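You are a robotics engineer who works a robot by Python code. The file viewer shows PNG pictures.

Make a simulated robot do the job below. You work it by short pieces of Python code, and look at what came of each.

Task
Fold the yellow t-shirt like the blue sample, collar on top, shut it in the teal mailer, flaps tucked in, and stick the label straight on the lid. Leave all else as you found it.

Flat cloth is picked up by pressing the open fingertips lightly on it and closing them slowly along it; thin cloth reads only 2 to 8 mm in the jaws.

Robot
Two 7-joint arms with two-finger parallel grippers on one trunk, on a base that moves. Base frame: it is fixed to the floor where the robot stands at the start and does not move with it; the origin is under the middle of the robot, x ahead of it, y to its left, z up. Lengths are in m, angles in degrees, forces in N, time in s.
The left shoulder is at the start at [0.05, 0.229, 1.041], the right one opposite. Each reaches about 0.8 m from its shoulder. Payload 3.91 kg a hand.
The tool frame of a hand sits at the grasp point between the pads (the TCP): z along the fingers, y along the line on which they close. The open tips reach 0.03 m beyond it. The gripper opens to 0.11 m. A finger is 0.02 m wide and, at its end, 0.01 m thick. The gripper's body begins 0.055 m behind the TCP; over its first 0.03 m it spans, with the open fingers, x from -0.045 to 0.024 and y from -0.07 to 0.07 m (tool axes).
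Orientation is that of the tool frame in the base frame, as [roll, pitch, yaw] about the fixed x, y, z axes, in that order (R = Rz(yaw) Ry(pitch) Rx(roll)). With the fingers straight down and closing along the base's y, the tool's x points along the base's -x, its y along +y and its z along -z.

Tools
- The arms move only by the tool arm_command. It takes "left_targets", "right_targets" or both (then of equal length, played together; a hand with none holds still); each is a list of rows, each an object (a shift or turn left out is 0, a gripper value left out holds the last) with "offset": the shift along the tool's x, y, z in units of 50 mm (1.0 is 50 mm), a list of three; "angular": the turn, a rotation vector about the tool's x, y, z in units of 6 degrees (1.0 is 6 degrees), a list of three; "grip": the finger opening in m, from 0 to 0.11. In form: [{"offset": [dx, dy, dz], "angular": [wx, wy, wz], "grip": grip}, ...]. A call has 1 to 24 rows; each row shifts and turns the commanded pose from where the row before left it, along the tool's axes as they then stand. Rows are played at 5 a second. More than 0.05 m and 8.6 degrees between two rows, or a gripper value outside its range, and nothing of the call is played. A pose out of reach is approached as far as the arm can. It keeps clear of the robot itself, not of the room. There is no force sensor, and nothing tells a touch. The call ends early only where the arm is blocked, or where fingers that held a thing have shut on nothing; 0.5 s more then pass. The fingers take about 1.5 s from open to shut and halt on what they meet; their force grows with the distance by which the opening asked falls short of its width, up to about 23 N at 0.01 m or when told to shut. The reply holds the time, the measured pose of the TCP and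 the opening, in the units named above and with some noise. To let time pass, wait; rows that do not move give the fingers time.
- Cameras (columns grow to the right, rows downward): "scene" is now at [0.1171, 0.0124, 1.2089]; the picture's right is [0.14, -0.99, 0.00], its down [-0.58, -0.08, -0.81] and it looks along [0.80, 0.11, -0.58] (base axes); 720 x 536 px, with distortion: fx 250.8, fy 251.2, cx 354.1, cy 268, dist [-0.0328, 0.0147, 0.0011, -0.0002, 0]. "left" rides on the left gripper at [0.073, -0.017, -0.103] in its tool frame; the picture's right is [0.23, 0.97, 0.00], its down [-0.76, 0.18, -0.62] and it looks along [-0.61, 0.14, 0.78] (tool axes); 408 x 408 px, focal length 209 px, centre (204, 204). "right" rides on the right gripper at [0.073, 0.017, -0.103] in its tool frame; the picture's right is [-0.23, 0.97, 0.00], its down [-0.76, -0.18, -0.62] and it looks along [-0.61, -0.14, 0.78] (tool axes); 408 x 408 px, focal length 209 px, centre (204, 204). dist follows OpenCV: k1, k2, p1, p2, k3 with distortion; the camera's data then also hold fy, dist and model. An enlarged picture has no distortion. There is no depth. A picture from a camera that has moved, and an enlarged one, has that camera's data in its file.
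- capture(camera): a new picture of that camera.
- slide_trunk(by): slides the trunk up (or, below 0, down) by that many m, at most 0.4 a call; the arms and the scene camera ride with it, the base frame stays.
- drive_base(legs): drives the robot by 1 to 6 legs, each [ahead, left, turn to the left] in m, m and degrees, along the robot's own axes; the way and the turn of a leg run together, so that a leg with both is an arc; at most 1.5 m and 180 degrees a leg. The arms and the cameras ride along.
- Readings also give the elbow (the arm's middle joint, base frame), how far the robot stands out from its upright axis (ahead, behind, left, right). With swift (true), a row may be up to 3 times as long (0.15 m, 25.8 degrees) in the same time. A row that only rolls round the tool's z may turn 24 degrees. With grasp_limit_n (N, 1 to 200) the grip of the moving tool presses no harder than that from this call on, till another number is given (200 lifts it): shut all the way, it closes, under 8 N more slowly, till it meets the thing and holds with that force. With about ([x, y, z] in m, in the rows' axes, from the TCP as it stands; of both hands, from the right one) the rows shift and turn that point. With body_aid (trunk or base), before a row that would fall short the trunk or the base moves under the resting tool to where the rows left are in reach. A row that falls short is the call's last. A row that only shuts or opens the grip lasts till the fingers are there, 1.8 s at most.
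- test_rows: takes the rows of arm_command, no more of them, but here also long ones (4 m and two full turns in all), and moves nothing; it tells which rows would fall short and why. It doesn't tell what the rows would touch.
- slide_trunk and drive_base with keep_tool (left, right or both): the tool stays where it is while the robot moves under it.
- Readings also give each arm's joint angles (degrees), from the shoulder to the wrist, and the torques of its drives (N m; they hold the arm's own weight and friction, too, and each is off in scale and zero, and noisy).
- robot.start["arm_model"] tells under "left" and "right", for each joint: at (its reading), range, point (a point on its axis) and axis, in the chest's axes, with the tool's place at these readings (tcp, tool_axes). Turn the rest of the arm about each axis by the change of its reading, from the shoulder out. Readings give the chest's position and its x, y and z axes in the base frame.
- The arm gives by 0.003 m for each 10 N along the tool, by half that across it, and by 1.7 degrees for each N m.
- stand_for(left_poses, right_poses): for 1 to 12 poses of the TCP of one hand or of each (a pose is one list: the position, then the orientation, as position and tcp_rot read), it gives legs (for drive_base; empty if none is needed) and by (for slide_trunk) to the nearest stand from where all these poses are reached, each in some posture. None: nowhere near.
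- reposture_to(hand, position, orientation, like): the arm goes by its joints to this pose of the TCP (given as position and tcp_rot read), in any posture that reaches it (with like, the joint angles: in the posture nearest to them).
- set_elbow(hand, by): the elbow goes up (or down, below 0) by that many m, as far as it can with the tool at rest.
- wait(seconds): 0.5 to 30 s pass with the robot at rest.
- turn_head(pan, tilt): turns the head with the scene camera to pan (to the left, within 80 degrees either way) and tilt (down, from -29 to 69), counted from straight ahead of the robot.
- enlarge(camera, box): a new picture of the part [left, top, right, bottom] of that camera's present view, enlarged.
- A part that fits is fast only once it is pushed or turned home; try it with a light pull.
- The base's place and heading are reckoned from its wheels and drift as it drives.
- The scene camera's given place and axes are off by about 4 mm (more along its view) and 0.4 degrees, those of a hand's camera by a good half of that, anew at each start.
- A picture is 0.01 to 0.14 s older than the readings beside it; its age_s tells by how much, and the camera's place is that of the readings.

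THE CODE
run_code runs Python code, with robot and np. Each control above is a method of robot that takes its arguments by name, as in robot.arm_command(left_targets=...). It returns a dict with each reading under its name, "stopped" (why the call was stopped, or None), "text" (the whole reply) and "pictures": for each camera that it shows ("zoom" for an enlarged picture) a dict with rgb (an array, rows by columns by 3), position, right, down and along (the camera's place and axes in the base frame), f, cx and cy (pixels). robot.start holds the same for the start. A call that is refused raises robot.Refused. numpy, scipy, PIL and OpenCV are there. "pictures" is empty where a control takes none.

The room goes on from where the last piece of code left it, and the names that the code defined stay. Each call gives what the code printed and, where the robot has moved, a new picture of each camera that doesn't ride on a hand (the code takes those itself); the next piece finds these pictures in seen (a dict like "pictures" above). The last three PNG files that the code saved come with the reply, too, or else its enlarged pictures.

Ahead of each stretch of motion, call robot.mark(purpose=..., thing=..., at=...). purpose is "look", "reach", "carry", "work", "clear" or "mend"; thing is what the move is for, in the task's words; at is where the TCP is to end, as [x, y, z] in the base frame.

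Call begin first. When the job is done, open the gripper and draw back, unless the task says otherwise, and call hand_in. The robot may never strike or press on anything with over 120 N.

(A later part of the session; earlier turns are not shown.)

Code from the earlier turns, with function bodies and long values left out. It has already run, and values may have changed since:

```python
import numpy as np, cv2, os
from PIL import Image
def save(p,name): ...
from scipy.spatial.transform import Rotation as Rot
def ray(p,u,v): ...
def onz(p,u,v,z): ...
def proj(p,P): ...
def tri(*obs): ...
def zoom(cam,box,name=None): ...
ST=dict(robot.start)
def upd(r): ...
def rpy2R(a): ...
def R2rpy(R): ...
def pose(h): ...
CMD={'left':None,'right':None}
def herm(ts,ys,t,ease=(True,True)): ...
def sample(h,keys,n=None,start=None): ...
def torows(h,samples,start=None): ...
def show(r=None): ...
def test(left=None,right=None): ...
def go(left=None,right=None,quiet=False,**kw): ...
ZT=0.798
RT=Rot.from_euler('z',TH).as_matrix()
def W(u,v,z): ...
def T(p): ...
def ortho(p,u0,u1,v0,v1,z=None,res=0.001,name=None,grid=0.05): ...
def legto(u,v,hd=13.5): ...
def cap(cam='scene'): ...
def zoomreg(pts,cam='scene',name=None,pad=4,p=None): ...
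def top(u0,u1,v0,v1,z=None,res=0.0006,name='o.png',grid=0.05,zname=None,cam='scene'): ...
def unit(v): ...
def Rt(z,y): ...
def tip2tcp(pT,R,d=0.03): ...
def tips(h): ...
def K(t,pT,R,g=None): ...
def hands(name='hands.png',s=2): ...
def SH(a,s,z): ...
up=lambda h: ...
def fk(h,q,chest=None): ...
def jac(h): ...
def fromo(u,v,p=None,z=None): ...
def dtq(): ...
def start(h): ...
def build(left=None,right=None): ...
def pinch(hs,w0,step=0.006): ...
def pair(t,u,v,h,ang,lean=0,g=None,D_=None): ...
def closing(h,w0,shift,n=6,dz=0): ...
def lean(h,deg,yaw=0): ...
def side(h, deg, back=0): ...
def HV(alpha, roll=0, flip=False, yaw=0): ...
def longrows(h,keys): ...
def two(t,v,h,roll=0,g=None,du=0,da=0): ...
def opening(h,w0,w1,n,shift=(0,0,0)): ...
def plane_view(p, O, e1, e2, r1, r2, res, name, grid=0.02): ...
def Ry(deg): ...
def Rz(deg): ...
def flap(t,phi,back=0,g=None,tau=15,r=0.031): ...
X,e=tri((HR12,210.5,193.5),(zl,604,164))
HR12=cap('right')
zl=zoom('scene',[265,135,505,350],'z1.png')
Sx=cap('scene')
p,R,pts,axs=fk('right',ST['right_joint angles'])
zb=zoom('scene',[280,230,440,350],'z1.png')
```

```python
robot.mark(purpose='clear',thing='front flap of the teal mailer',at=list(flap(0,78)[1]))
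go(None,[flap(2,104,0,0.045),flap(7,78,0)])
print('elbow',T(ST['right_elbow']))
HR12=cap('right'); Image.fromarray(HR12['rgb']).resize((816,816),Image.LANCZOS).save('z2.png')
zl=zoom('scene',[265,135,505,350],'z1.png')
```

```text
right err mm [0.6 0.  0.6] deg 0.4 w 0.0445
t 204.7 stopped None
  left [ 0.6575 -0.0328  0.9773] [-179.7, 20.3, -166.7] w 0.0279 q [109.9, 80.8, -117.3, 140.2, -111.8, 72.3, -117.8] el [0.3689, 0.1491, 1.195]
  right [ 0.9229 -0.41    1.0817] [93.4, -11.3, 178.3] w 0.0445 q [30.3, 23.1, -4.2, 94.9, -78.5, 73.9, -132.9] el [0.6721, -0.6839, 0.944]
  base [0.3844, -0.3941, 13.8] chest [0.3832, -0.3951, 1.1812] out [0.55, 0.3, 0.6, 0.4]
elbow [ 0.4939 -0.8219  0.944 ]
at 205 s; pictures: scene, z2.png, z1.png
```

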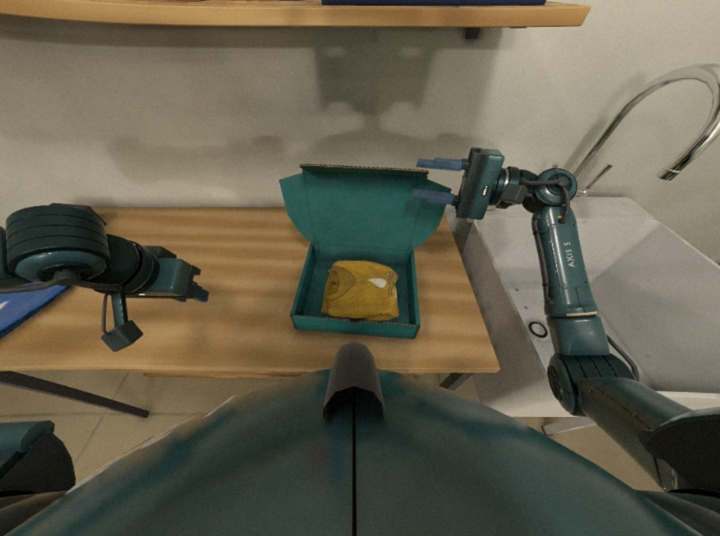

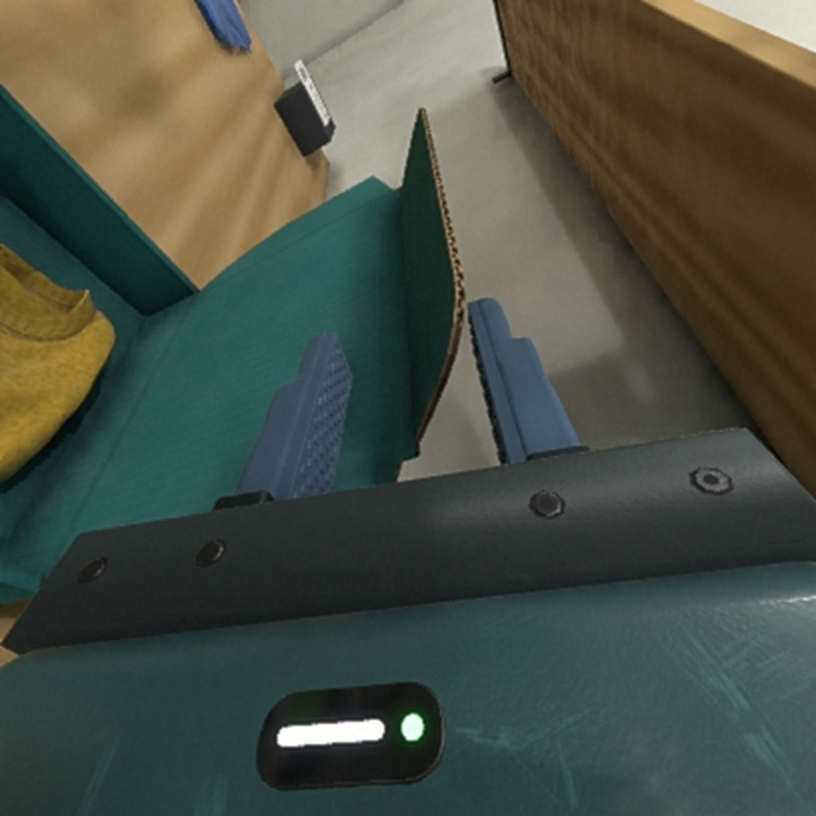

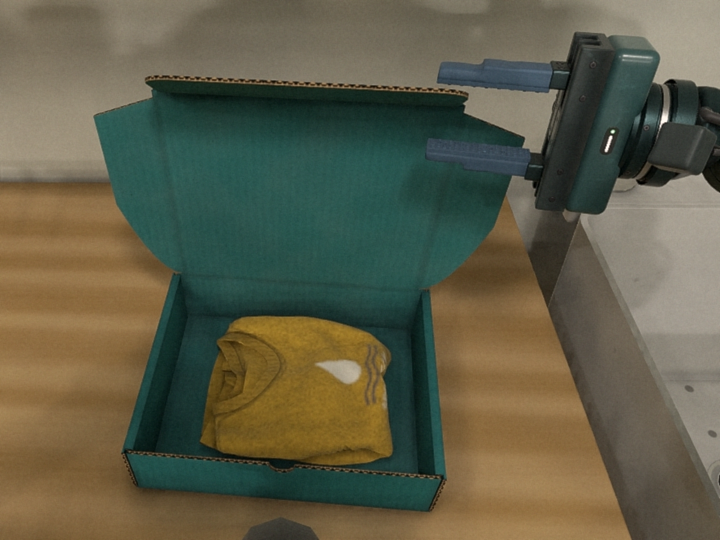

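```python
robot.mark(purpose='clear',thing='front flap of the teal mailer',at=list(pose('right')[0]))
upd(robot.set_elbow(hand='right',by=0.16)); show(); print('elbow',T(ST['right_elbow']))
from scipy.optimize import least_squares
BX=dict(u=0.852,v=-0.4895,yaw=-4.8,z=0.862,th=90.,ph=55.,wl=0.,wr=0.)
def B(x,y,z,b=None):
    b=b or BX; return np.array([b['u'],b['v'],b['z']])+Rz(b['yaw'])@np.array([x,y,z],float)
def Bd(d,b=None): b=b or BX; return Rz(b['yaw'])@np.array(d,float)
def LID(r,y,w,th):   # box-frame point: r along the lid, y to the left, w toward the lid's inner side
    t=np.radians(th); return (-r*np.cos(t)-w*np.sin(t),y,r*np.sin(t)-w*np.cos(t))
def model(b=None):
    b=b or BX; th=b['th']; L=[]
    L.append([(0.002,0.1355,0),(-0.215,0.1355,0),(-0.215,-0.1355,0),(0.002,-0.1355,0)])
    L.append([(-0.215,0.1355,0),(-0.215,0.1355,ZT-b['z']),(-0.215,-0.1355,ZT-b['z']),(-0.215,-0.1355,0)])
    L.append([LID(0,0.1235,0,th),LID(0.211,0.1235,0,th),LID(0.211,-0.1235,0,th),LID(0,-0.1235,0,th)])
    f=np.radians(b['ph']); L.append([LID(0.211+d*np.cos(f),y,d*np.sin(f),th) for d,y in[(0,.1185),(.04,.1185),(.058,.098),(.058,-.098),(.04,-.1185),(0,-.1185)]])
    for s,k in((1,'wl'),(-1,'wr')):
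        f=np.radians(b[k]); L.append([LID(r,s*(0.1235+d*np.cos(f)),d*np.sin(f),th) for r,d in[(.204,0),(.185,.054),(.091,.054),(.05,.041),(.015,.02),(.003,.006)]])
    return [np.array([RT@B(*q,b) for q in l]) for l in L]
def overlay(p,name,b=None,s=1.5):
    im=cv2.resize(np.clip(p['rgb']*1.4,0,255).astype(np.uint8),None,fx=s,fy=s,interpolation=cv2.INTER_CUBIC)
    for l in model(b):
        if min((l-p['position'])@p['along'])>0.01:
            cv2.polylines(im,[np.round((proj(p,l)+0.0)*s).astype(np.int32)],False,(255,60,60),1,cv2.LINE_AA)
    Image.fromarray(im).save(name)
zl=zoom('scene',[265,135,505,350])
overlay(zl,'z1.png')
```

```text
t 206.5 stopped None
  left [ 0.6575 -0.0328  0.9771] [-179.7, 20.3, -166.7] w 0.0279 q [109.9, 80.8, -117.3, 140.2, -111.8, 72.4, -117.8] el [0.3689, 0.1491, 1.195]
  right [ 0.9229 -0.4101  1.0822] [92.9, -11.4, 178.4] w 0.0445 q [60.7, 57.4, -66.3, 94.9, -19.4, 40.9, -165.7] el [0.7048, -0.8109, 1.0981]
  base [0.3844, -0.3941, 13.8] chest [0.3834, -0.3951, 1.1803] out [0.55, 0.3, 0.6, 0.55]
elbow [ 0.496  -0.953   1.0981]
at 206 s; pictures: scene, z1.png
```

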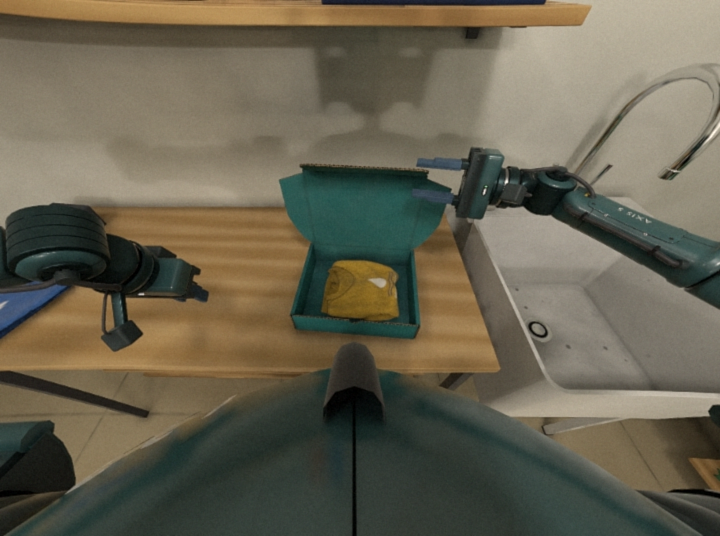

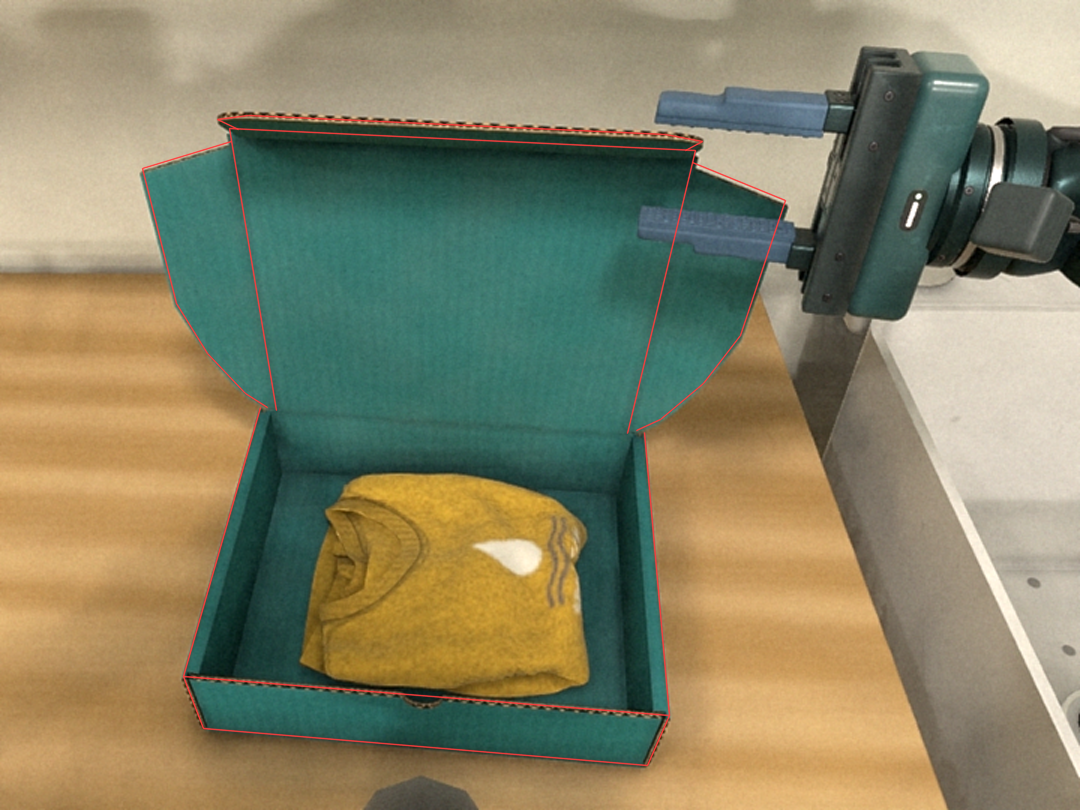

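```python
SG={'left':1,'right':-1}; OFF={'left':np.array([0,0,0.004]),'right':np.zeros(3)}
def wingR(h,psi,tau=25):
    s=SG[h]; f=np.radians(psi); t=np.radians(tau); e=np.array([-np.sin(f),s*np.cos(f),0]); Z=np.array([0,0,1.])
    z=-e*np.cos(t)-Z*np.sin(t); x=Z*np.cos(t)-e*np.sin(t); return z,np.cross(z,x),e
def wing(h,t,phi,back=0,g=None,w=0.038,r=0.160):
    z,y,e=wingR(h,phi); p=np.array([0.001,SG[h]*0.1235,r])+w*e-back*z
    return K(t,B(*p)+OFF[h],Rt(Bd(z),Bd(y)),g)
kl=[K(12,[0.78,-0.215,1.01],side('left',40,8)@Rot.from_euler('z',25,degrees=True).as_matrix(),0.03),wing('left',22,0,0.04)]
kr=[flap(5,74,0.05,None),K(14,[0.805,-0.695,1.07],flap(0,22,tau=22)[2],0.03),wing('right',22,0,0.04)]
print(T(kl[0][2][:,0]),T(kl[1][2][:,0]),T(pose('left')[1][:,0]))
test(kl,kr)
print(robot.test_rows(left_targets=longrows('left',kl+[wing('left',0,a) for a in(0,30,60,85)]),right_targets=longrows('right',kr+[wing('right',0,a) for a in(0,30,60,85)]))['text'])
```

```text
[-0.4996 -0.6943  0.5181] [-0.0354 -0.4211  0.9063] [-0.9379  0.0033 -0.3469]
every row is in reach
Traceback (most recent call last):
  File "code68", line 13, in <module>
    print(robot.test_rows(left_targets=longrows('left',kl+[wing('left',0,a) for a in(0,30,60,85)]),right_targets=longrows('right',kr+[wing('right',0,a) for a in(0,30,60,85)]))['text'])
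          ~~~~~~~~~~~~~~~^^^^^^^^^^^^^^^^^^^^^^^^^^^^^^^^^^^^^^^^^^^^^^^^^^^^^^^^^^^^^^^^^^^^^^^^^^^^^^^^^^^^^^^^^^^^^^^^^^^^^^^^^^^^^^^^^^^^^^^^^^^^^^^^^^^^^^^^^^^^^^^^^^^^^^
Refused: give rows for one hand, or as many for the one as for the other
at 206 s; pictures: scene
```

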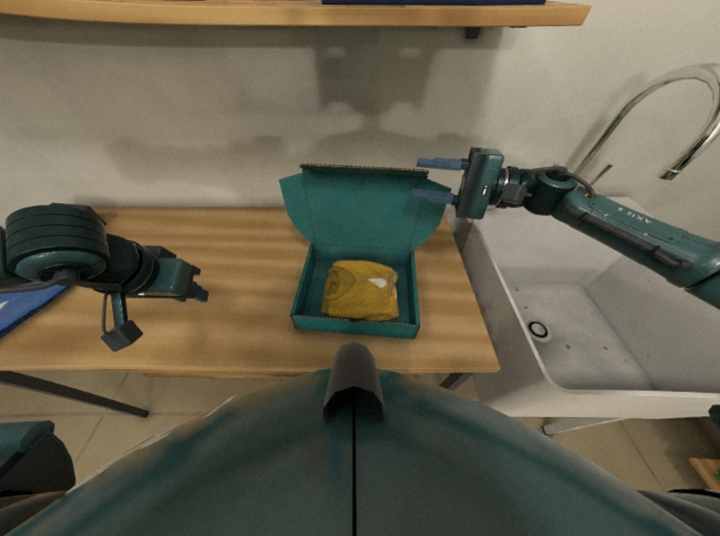

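```python
print(robot.test_rows(left_targets=longrows('left',[kl[0]]+kl+[wing('left',0,a) for a in(0,30,60,85)]),right_targets=longrows('right',kr+[wing('right',0,a) for a in(0,30,60,85)]))['text'])
robot.mark(purpose='reach',thing='side flaps of the teal mailer',at=list(kl[-1][1]))
go(kl,kr)
print('elbows',T(ST['left_elbow']),T(ST['right_elbow']))
HL13=cap('left');HR13=cap('right')
overlay(HL13,'z1.png',s=2.2); overlay(HR13,'z2.png',s=2.2)
```

```text
right hand would fall short: row 7 (row 7: joint 5 at its end (1 is at the shoulder); short by 0.016 m and 14.0 degrees; another posture of the arm reaches the last pose; with body_aid the robot looks for a place from which the rows are in reach)
left err mm [-0.6 -0.5  0.2] deg 0.4 w 0.0308
right err mm [ 0.4 -0.5  0.9] deg 0.2 w 0.0305
t 211.4 stopped None
  left [ 0.9091 -0.0551  1.0558] [179.6, -64.8, -81.3] w 0.0308 q [89.3, 36.6, -99.9, 45.0, -17.8, 84.5, -95.7] el [0.5899, 0.0651, 1.1739]
  right [ 0.9781 -0.4998  1.0525] [180.0, -64.8, 98.7] w 0.0305 q [80.1, 54.8, -82.7, 69.6, -30.7, 71.0, -84.0] el [0.7309, -0.7939, 1.1491]
  base [0.3844, -0.3941, 13.8] chest [0.3834, -0.3953, 1.1804] out [0.66, 0.3, 0.46, 0.53]
elbows [ 0.5888 -0.0744  1.1739] [ 0.5254 -0.9426  1.1491]
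at 211 s; pictures: scene, z1.png, z2.png
```

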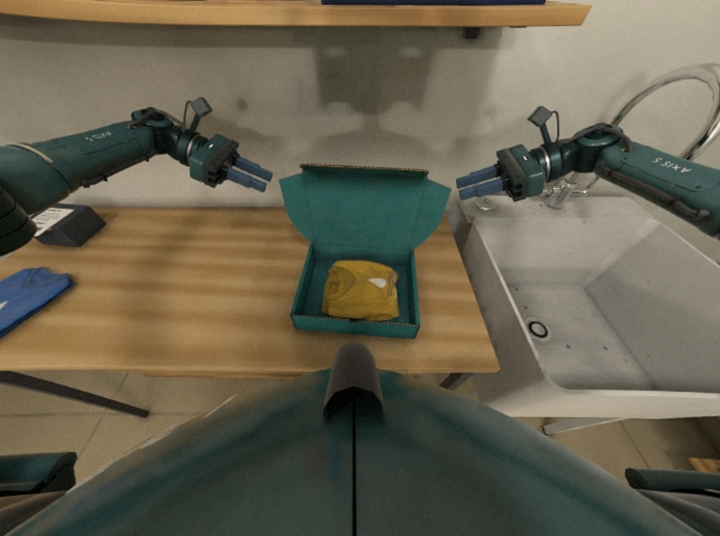

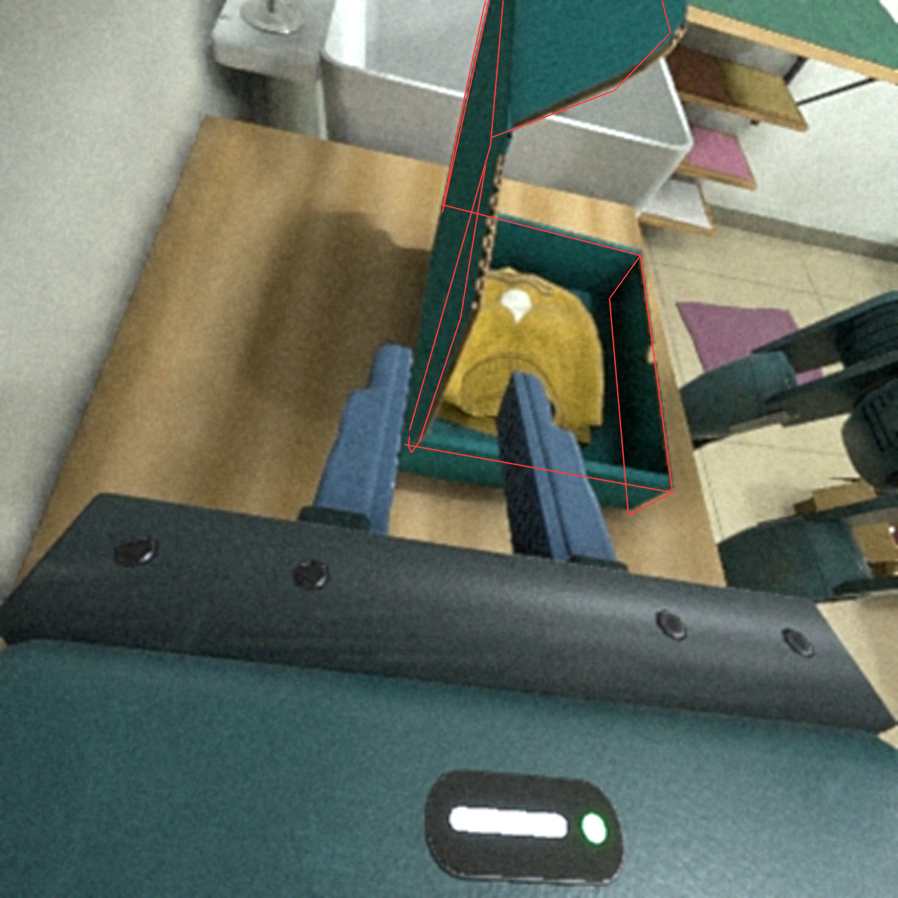

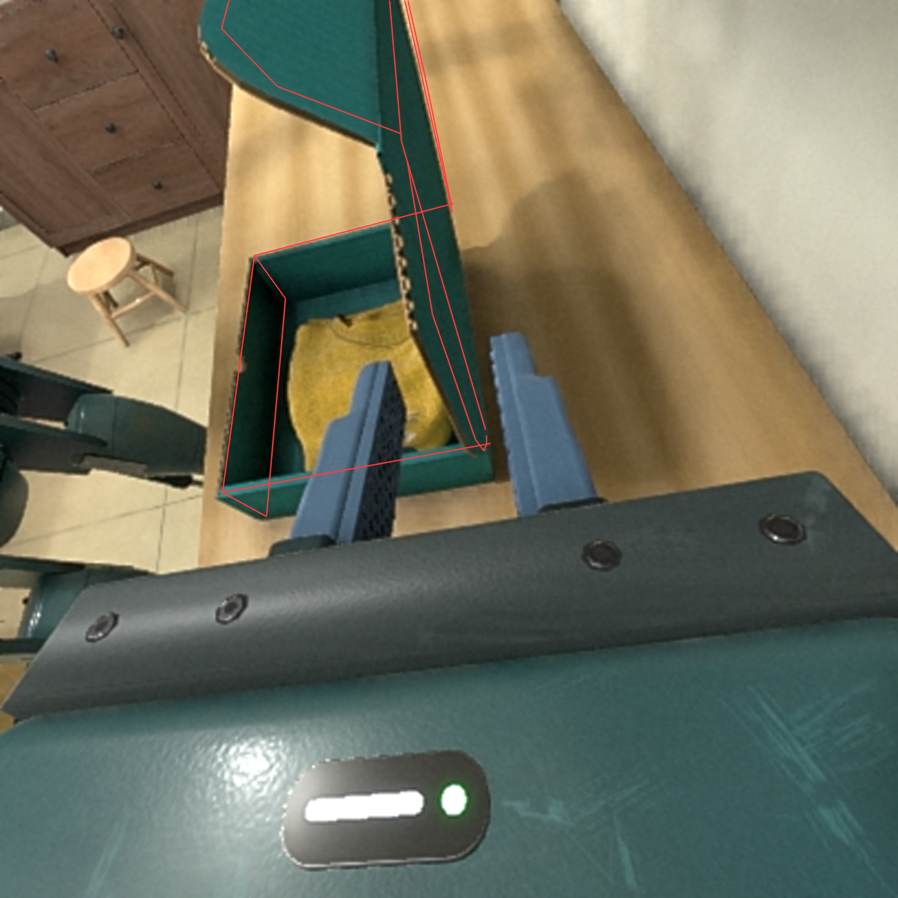

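```python
def wing(h,t,phi,back=0,g=None,w=0.038,r=0.160,tau=25):
    z,y,e=wingR(h,phi,tau); p=np.array([0.001,SG[h]*0.1235,r])+w*e-back*z
    return K(t,B(*p)+OFF[h],Rt(Bd(z),Bd(y)),g)
for tau in(25,35,42):
  for pm in (70,85):
    ks={h:[wing(h,3,0,tau=tau)]+[wing(h,3+i,pm*i/14,tau=tau) for i in range(1,15)] for h in SG}
    a,S=build(ks['left'],ks['right']); print(tau,pm,robot.test_rows(**a)['text'][:230])
zl=zoom('scene',[265,135,505,350],'z1.png')
```

```text
25 70 every row is in reach
25 85 every row is in reach
35 70 every row is in reach
35 85 every row is in reach
42 70 every row is in reach
42 85 every row is in reach
at 211 s; pictures: scene, z1.png
```

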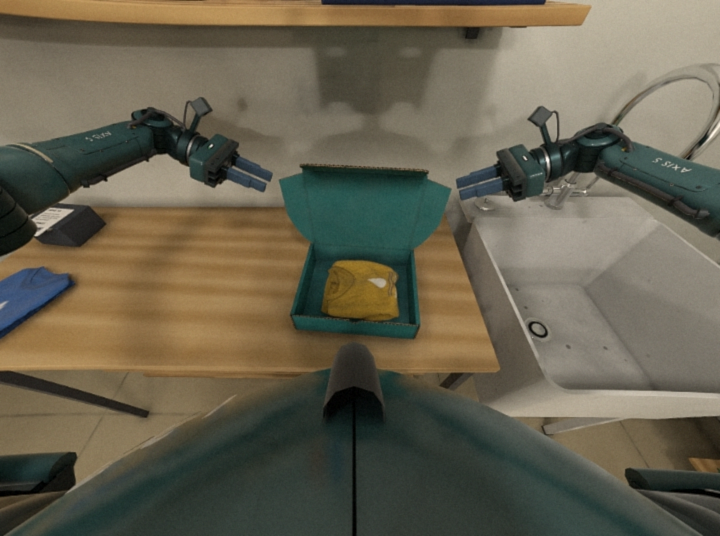

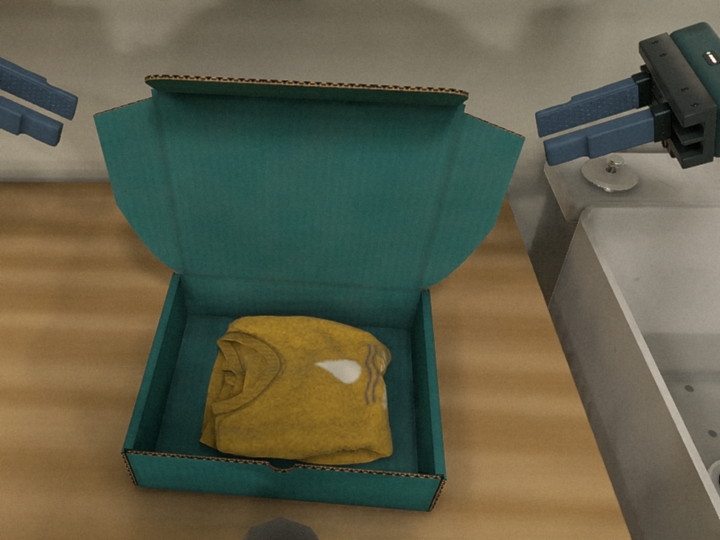

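```python
TAU=30
robot.mark(purpose='reach',thing='side flaps of the teal mailer',at=list(wing('left',0,0,tau=TAU)[1]))
go(*[[wing(h,4,0,0,0.02,tau=TAU),wing(h,8,0,0,0.005,tau=TAU)] for h in('left','right')],quiet=True)
def ease(x): return 0.5*(0.5-0.5*np.cos(np.pi*x))+0.5*x
ks={h:[wing(h,i,85*ease(i/17),tau=TAU) for i in range(1,18)] for h in SG}
robot.mark(purpose='work',thing='side flaps of the teal mailer',at=list(ks['left'][-1][1]))
go(ks['left'],ks['right'])
print('elbows',T(ST['left_elbow']),T(ST['right_elbow']))
HL13,HR13=hands()
BX.update(wl=80,wr=80)
zl=zoom('scene',[245,135,485,350]); overlay(zl,'z1.png')
```

```text
left err mm [-0.1 -0.6 -0.3] deg 0.3 w 0.0057
right err mm [ 0.5 -0.   0.7] deg 0.1 w 0.005
left err mm [-1.4  1.8  0.3] deg 0.3 w 0.0057
right err mm [-0.7 -0.4  1.3] deg 0.4 w 0.0055
t 217.8 stopped None
  left [ 0.8598 -0.1572  1.0413] [179.7, -60.0, 4.2] w 0.0057 q [115.1, 36.6, -127.6, 124.1, 25.4, -59.5, -72.1] el [0.5678, 0.0639, 1.2791]
  right [ 0.8995 -0.4146  1.0383] [-179.8, -60.3, 13.7] w 0.0055 q [86.6, 45.7, -96.8, 129.1, -158.6, 81.8, 92.0] el [0.76, -0.7529, 1.1651]
  base [0.3844, -0.3941, 13.8] chest [0.3836, -0.3949, 1.1807] out [0.55, 0.3, 0.47, 0.5]
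elbows [ 0.567  -0.0704  1.2791] [ 0.5632 -0.9095  1.1651]
at 218 s; pictures: scene, hands.png, z1.png
```

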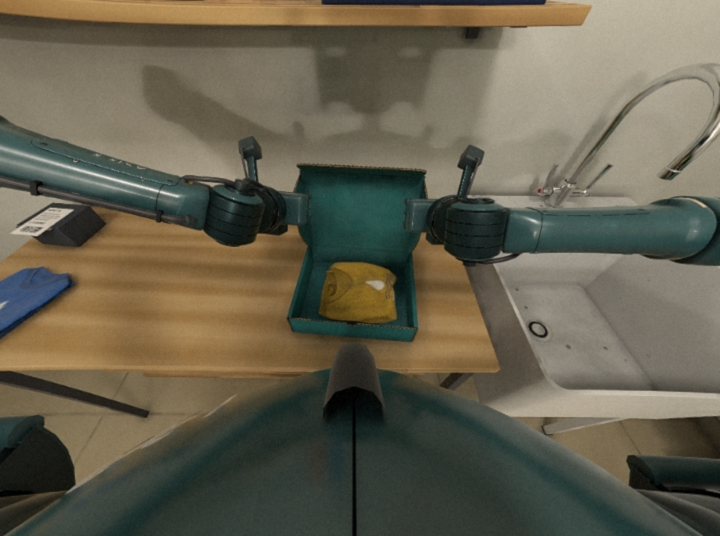

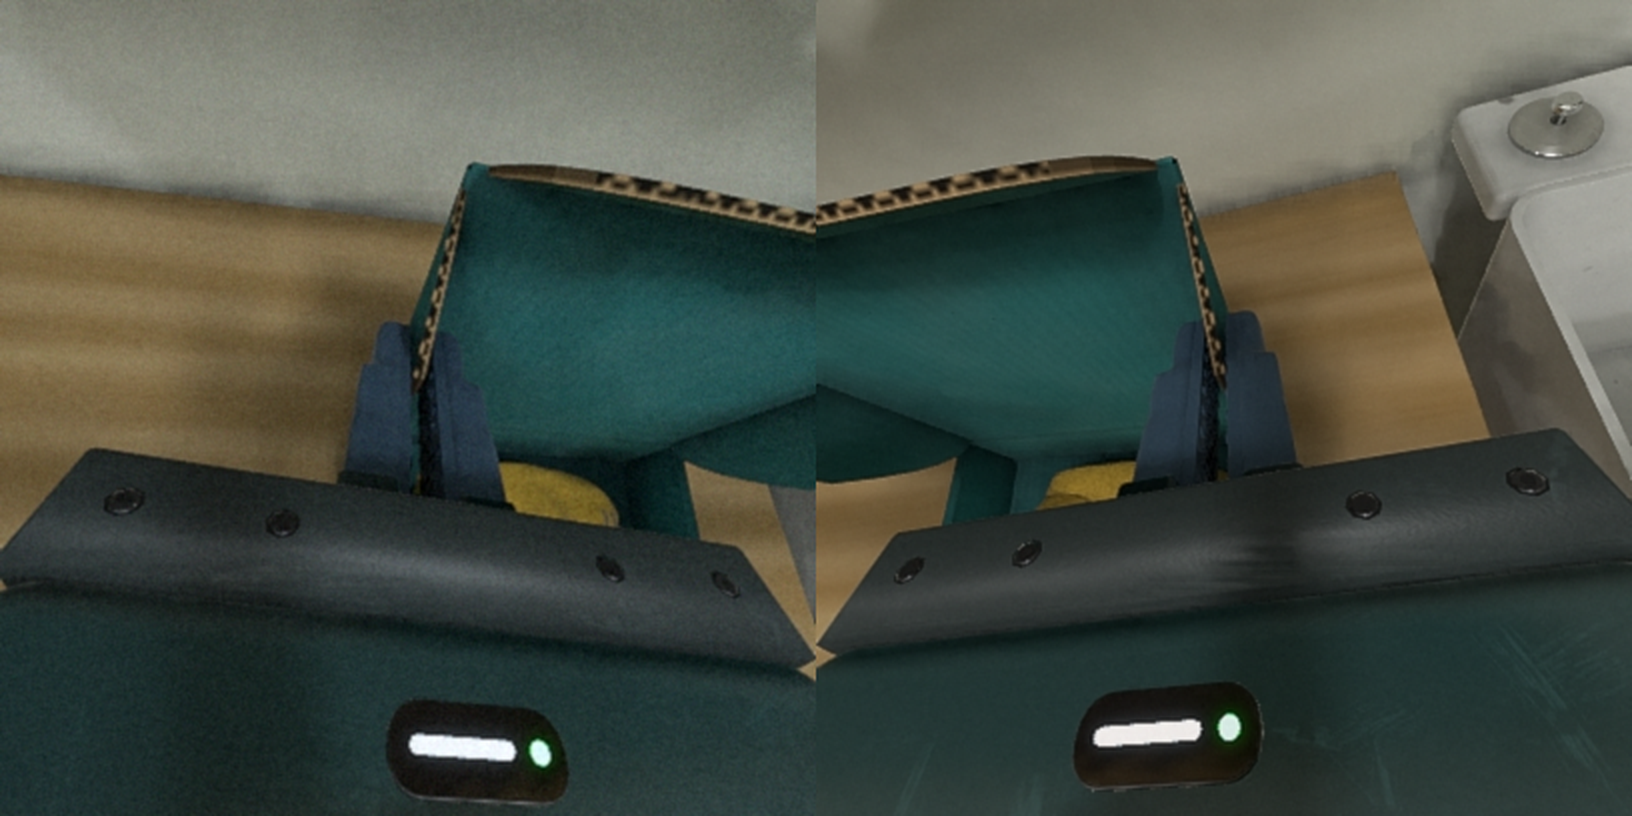

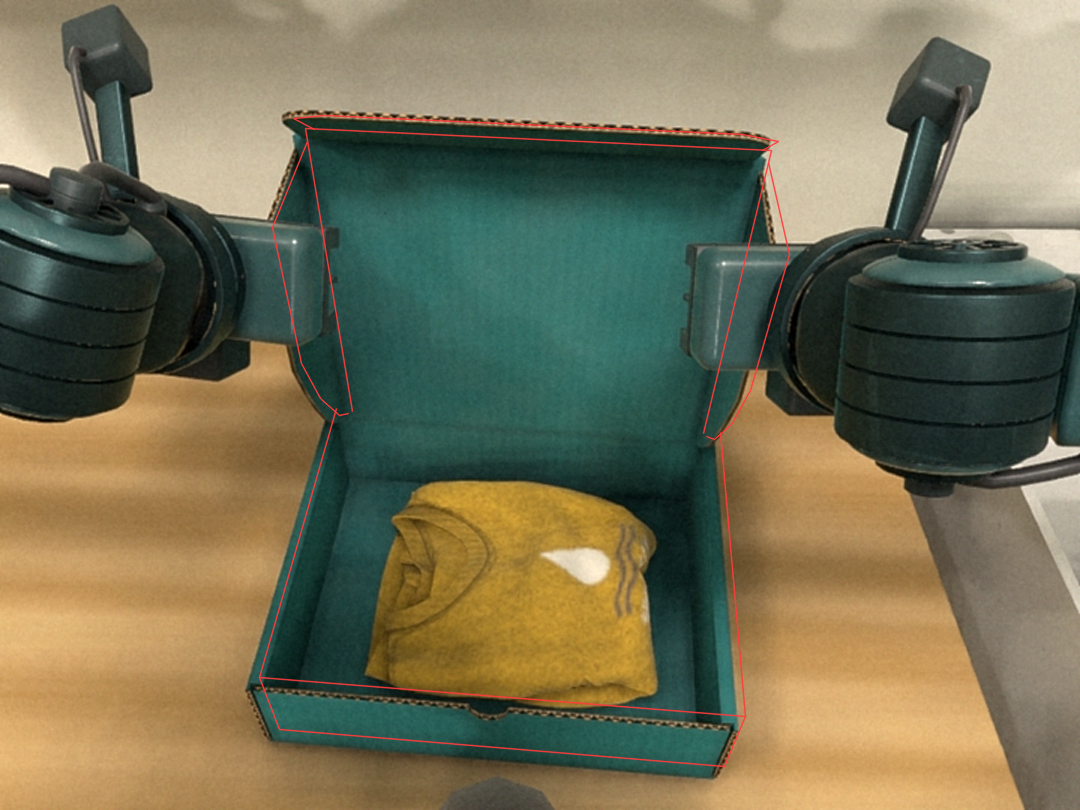

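```python
PT={'FLt':lambda b:(-0.215,0.1355,0),'FRt':lambda b:(-0.215,-0.1355,0),'FLb':lambda b:(-0.215,0.1355,ZT-b['z']),'FRb':lambda b:(-0.215,-0.1355,ZT-b['z']),
    'BLt':lambda b:(0.002,0.1355,0),'BRt':lambda b:(0.002,-0.1355,0),'LL':lambda b:LID(0.212,0.1235,0,b['th']),'LR':lambda b:LID(0.212,-0.1235,0,b['th'])}
def fit(obs,keys=('u','v','yaw','th')):
    def res(x):
        b=dict(BX); b.update(zip(keys,x))
        return np.concatenate([proj(p,RT@B(*PT[n](b),b))[0]-np.array(uv) for p,n,uv in obs])
    r=least_squares(res,[BX[k] for k in keys],x_scale=[0.001 if k in'uvz' else 1 for k in keys]); BX.update(zip(keys,[float(x) for x in r.x])); print({k:round(v,4) for k,v in BX.items()},'rms',np.sqrt(np.mean(r.fun**2)).round(2))
fit([(zl,n,(u/1.5,v/1.5)) for n,u,v in[('FLt',247,687),('FRt',736,728),('FLb',271,740),('FRb',717,777),('LR',766,152),('LL',299,131)]])
def toB(pT): return Rz(-BX['yaw'])@(np.array(pT)-B(0,0,0))
def ctool(h,w): return np.array([0.008,-SG[h]*w/2,0.030])
C0={}
for h in SG:
    p,R=CMD[h]; C0[h]=toB(T(p+R@ctool(h,0.005))); print(h,C0[h],toB(T(pose(h)[0]+pose(h)[1]@ctool(h,0.005))))
for h,im,px in(('left',HL13,(475,163)),('right',HR13,(1172-816,158))):
    o,d=ray(im,px[0]/2,px[1]/2); o=toB(T(o)); d=Rz(-BX['yaw'])@T(d); X=o+d*(LID(0.212,0,0,BX['th'])[0]-o[0])/d[0]; print(h,'lid corner seen at',X)
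```

```text
{'u': 0.8451, 'v': -0.4855, 'yaw': -5.0253, 'z': 0.862, 'th': 90.8963, 'ph': 55.0, 'wl': 80, 'wr': 80} rms 0.88
left [-0.0259  0.1254  0.1709] [-0.0271  0.1275  0.1712]
right [-0.0249 -0.1325  0.1669] [-0.0257 -0.1327  0.1684]
left lid corner seen at [0.0033 0.1159 0.2099]
right lid corner seen at [ 0.0033 -0.1258  0.2106]
at 218 s; pictures: none, as the robot has not moved
```

```python
def press(h,t,cB,psi,w,g=None,tau=30):
    z,y,e=wingR(h,psi,tau); R=Rt(Bd(z),Bd(y)); return (t,RT@B(*cB)-R@ctool(h,w),R,g)
ks={}
for h in SG:
    ks[h]=[]; N=18; wl=0.005
    for i in range(1,N+1):
        x=ease(i/N); psi=85-93*x; w=0.005+0.029*min(1,(85-psi)/50)
        c=C0[h]+np.array([0,-SG[h]*0.012*min(1,x*1.3),0])
        g=None
        if w-wl>=0.0035 or (w>=0.0339 and wl<0.0339): g=wl=w
        ks[h].append(press(h,i,c,psi,w,g))
    for i,w in enumerate([0.027,0.020,0.013,0.006,0.0],1): ks[h].append(press(h,N+i,c,psi,w,w if w>0.012 else 0.0))
C1={h:C0[h]+np.array([0,-SG[h]*0.012,0]) for h in SG}
r=test(ks['left'],ks['right'])
if 'every row' in r['text']:
    robot.mark(purpose='work',thing='side flaps of the teal mailer',at=list(ks['left'][-1][1]))
    go(ks['left'],ks['right'])
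    print('elbows',T(ST['left_elbow']),T(ST['right_elbow']))
    HL13,HR13=hands()
    BX.update(wl=100,wr=100)
    zl=zoom('scene',[245,135,485,350]); overlay(zl,'z1.png')
```

```text
every row is in reach
left err mm [-0.9  1.   0. ] deg 0.7 w 0.0
right err mm [ 1.6 -1.2  1.7] deg 0.5 w 0.0
t 223.0 stopped None
  left [ 0.8916 -0.1354  1.041 ] [179.2, -59.6, -89.2] w 0.0 q [100.3, 31.8, -122.4, 59.3, -5.4, 74.7, -101.6] el [0.6041, 0.0481, 1.2221]
  right [ 0.9383 -0.4276  1.0387] [179.4, -60.3, 107.2] w 0.0 q [84.3, 49.4, -90.3, 77.3, -32.9, 65.4, -82.1] el [0.749, -0.7701, 1.1619]
  base [0.3844, -0.3941, 13.8] chest [0.3836, -0.3951, 1.1835] out [0.64, 0.3, 0.45, 0.51]
elbows [ 0.5986 -0.0943  1.2221] [ 0.5485 -0.9237  1.1619]
at 224 s; pictures: scene, hands.png, z1.png
```

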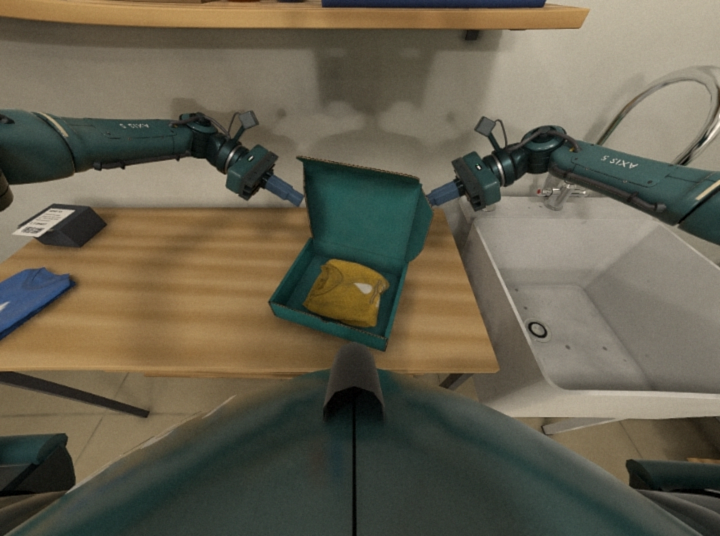

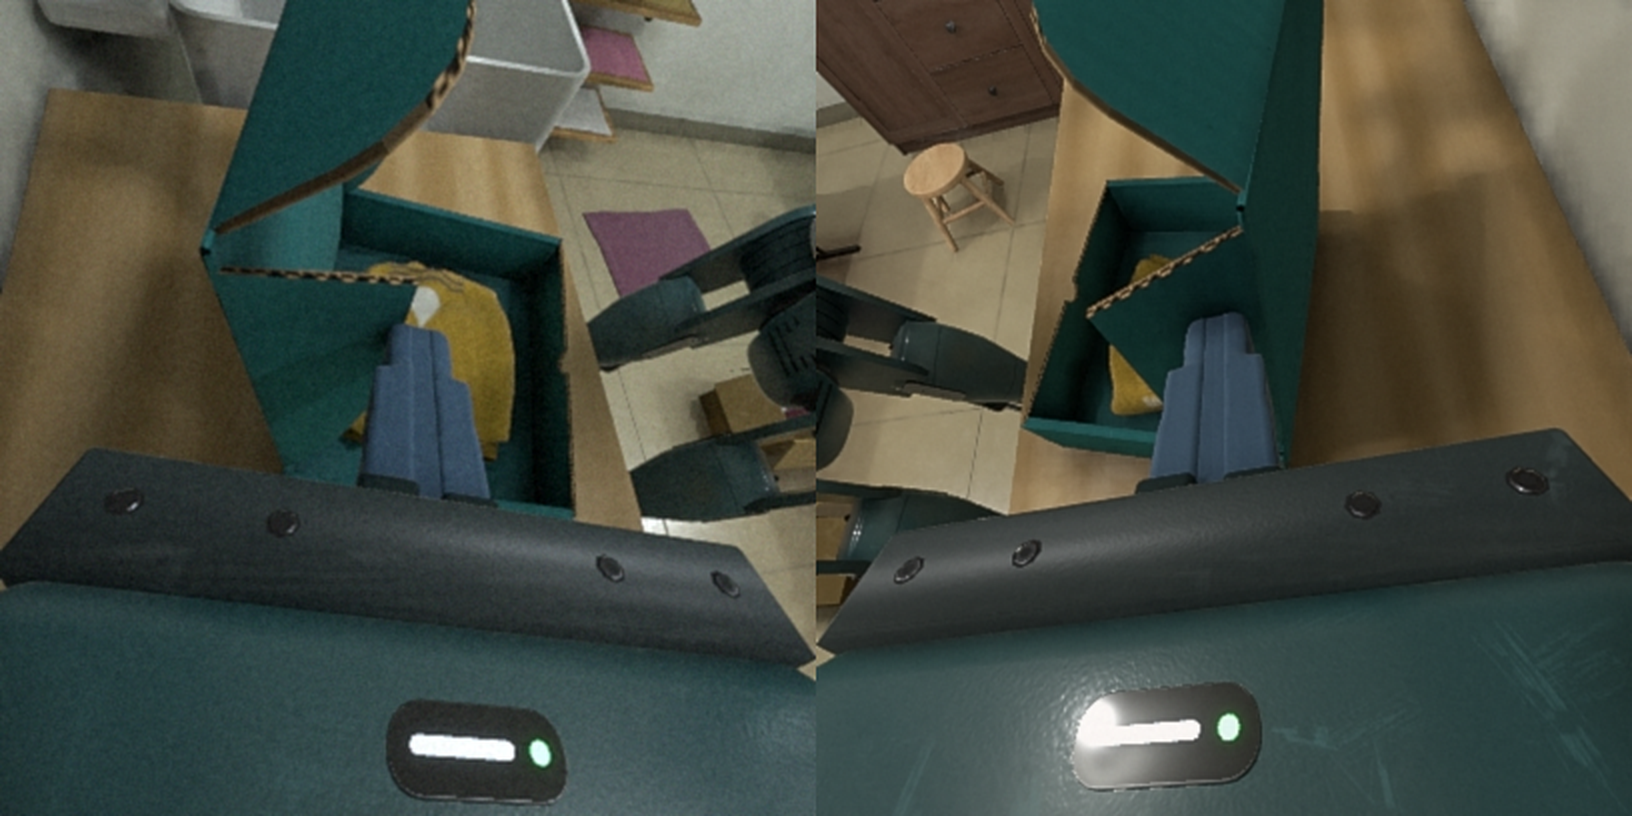

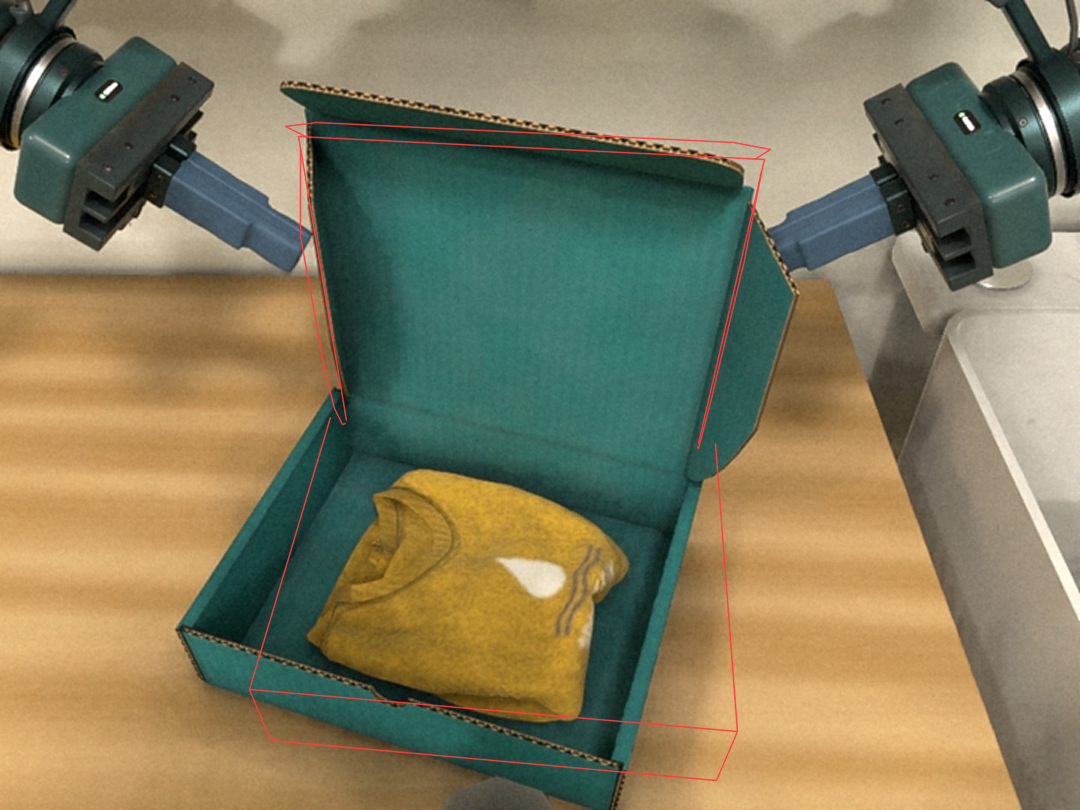

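```python
fit([(zl,n,(u/1.5,v/1.5)) for n,u,v in[('FLt',177,628),('FRt',625,769),('FLb',205,681),('LR',752,187),('LL',305,108),('BRt',703,481),('BLt',334,388)]])
def wfit(k,s,obs):
    def res(x):
        f=np.radians(x[0]); P=RT@B(*LID(0.185,s*(0.1235+0.054*np.cos(f)),0.054*np.sin(f),BX['th'])); return np.concatenate([proj(p,P)[0]-np.array(uv) for p,uv in obs])
    r=least_squares(res,[80.]); BX[k]=float(r.x[0]); print(k,r.x,r.fun.round(1))
wfit('wl',1,[(zl,(312/1.5,201/1.5))]); wfit('wr',-1,[(zl,(798/1.5,292/1.5))])
for h in SG: print(h,'contact',toB(T(pose(h)[0]+pose(h)[1]@ctool(h,0.0))))
overlay(zl,'z1.png'); overlay(HL13,'z2.png',s=2); overlay(HR13,'z3.png',s=2)
```

```text
{'u': 0.8435, 'v': -0.4789, 'yaw': -18.5393, 'z': 0.862, 'th': 91.3649, 'ph': 55.0, 'wl': 100, 'wr': 100} rms 0.7
wl [115.9968] [0.1 2.3]
wr [50.2402] [0.2 0.9]
left contact [-0.0493  0.0995  0.1707]
right contact [ 0.0091 -0.1298  0.1688]
at 224 s; pictures: z1.png, z2.png, z3.png
```

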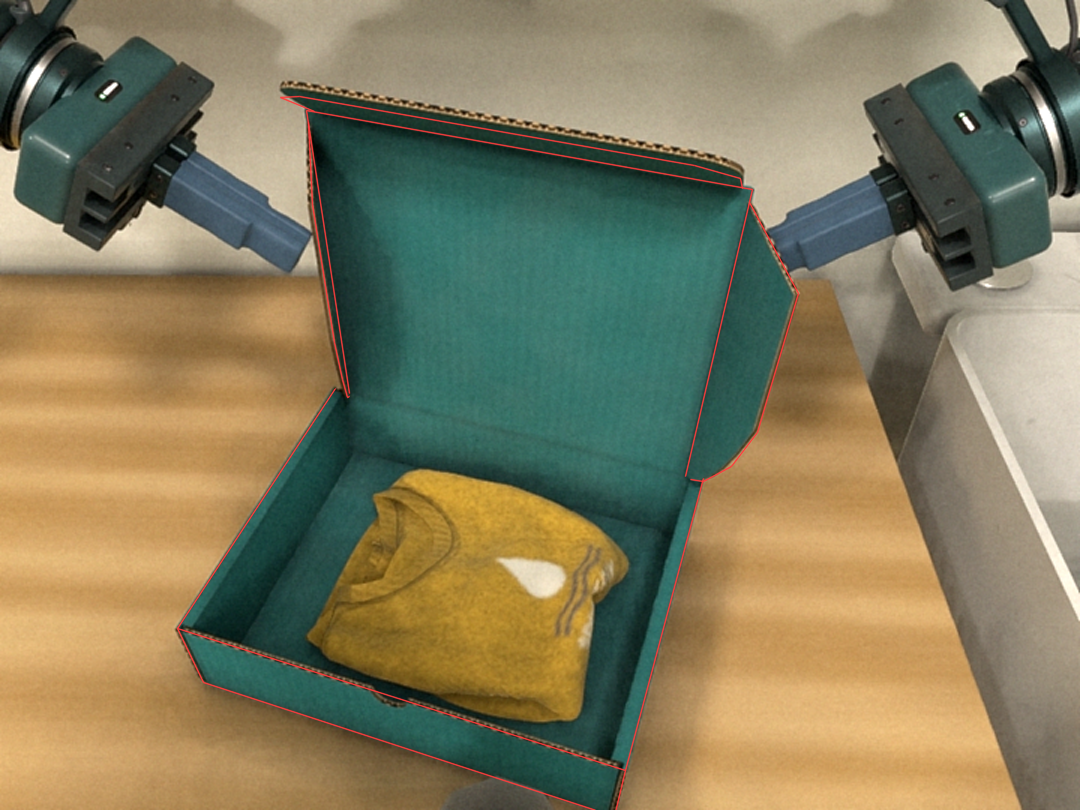

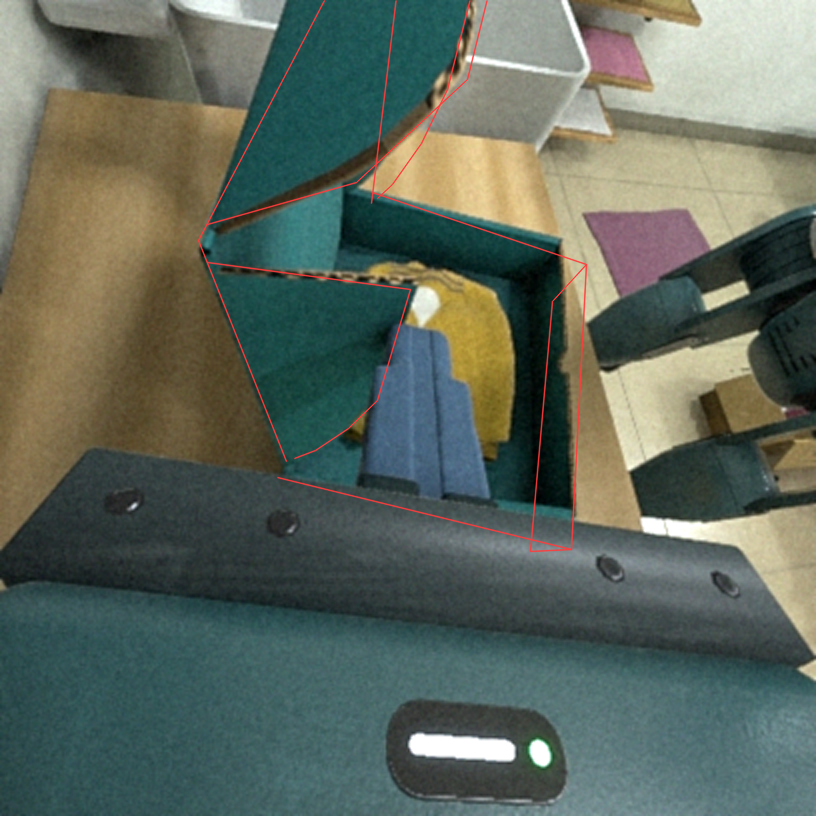

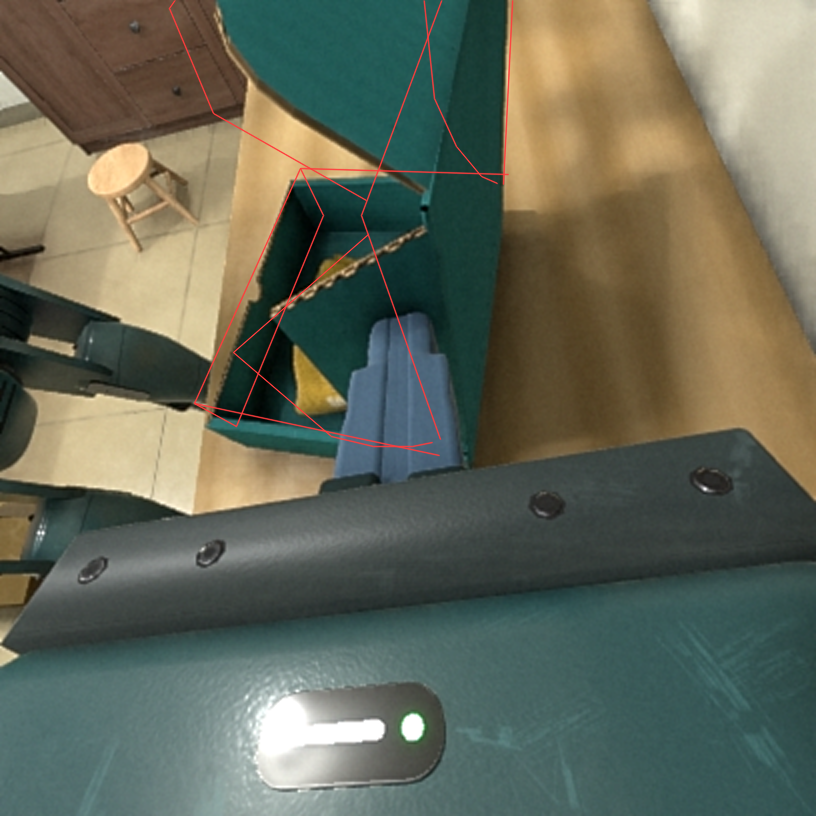

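```python
HL14,HR14=hands()
zl2=zoom('scene',[245,135,485,365]); overlay(zl2,'z1.png')
print(HL13.get('age_s'),HR13.get('age_s'),zl.get('age_s'))
```

```text
0.023 0.02 0.049
at 224 s; pictures: hands.png, z1.png
```

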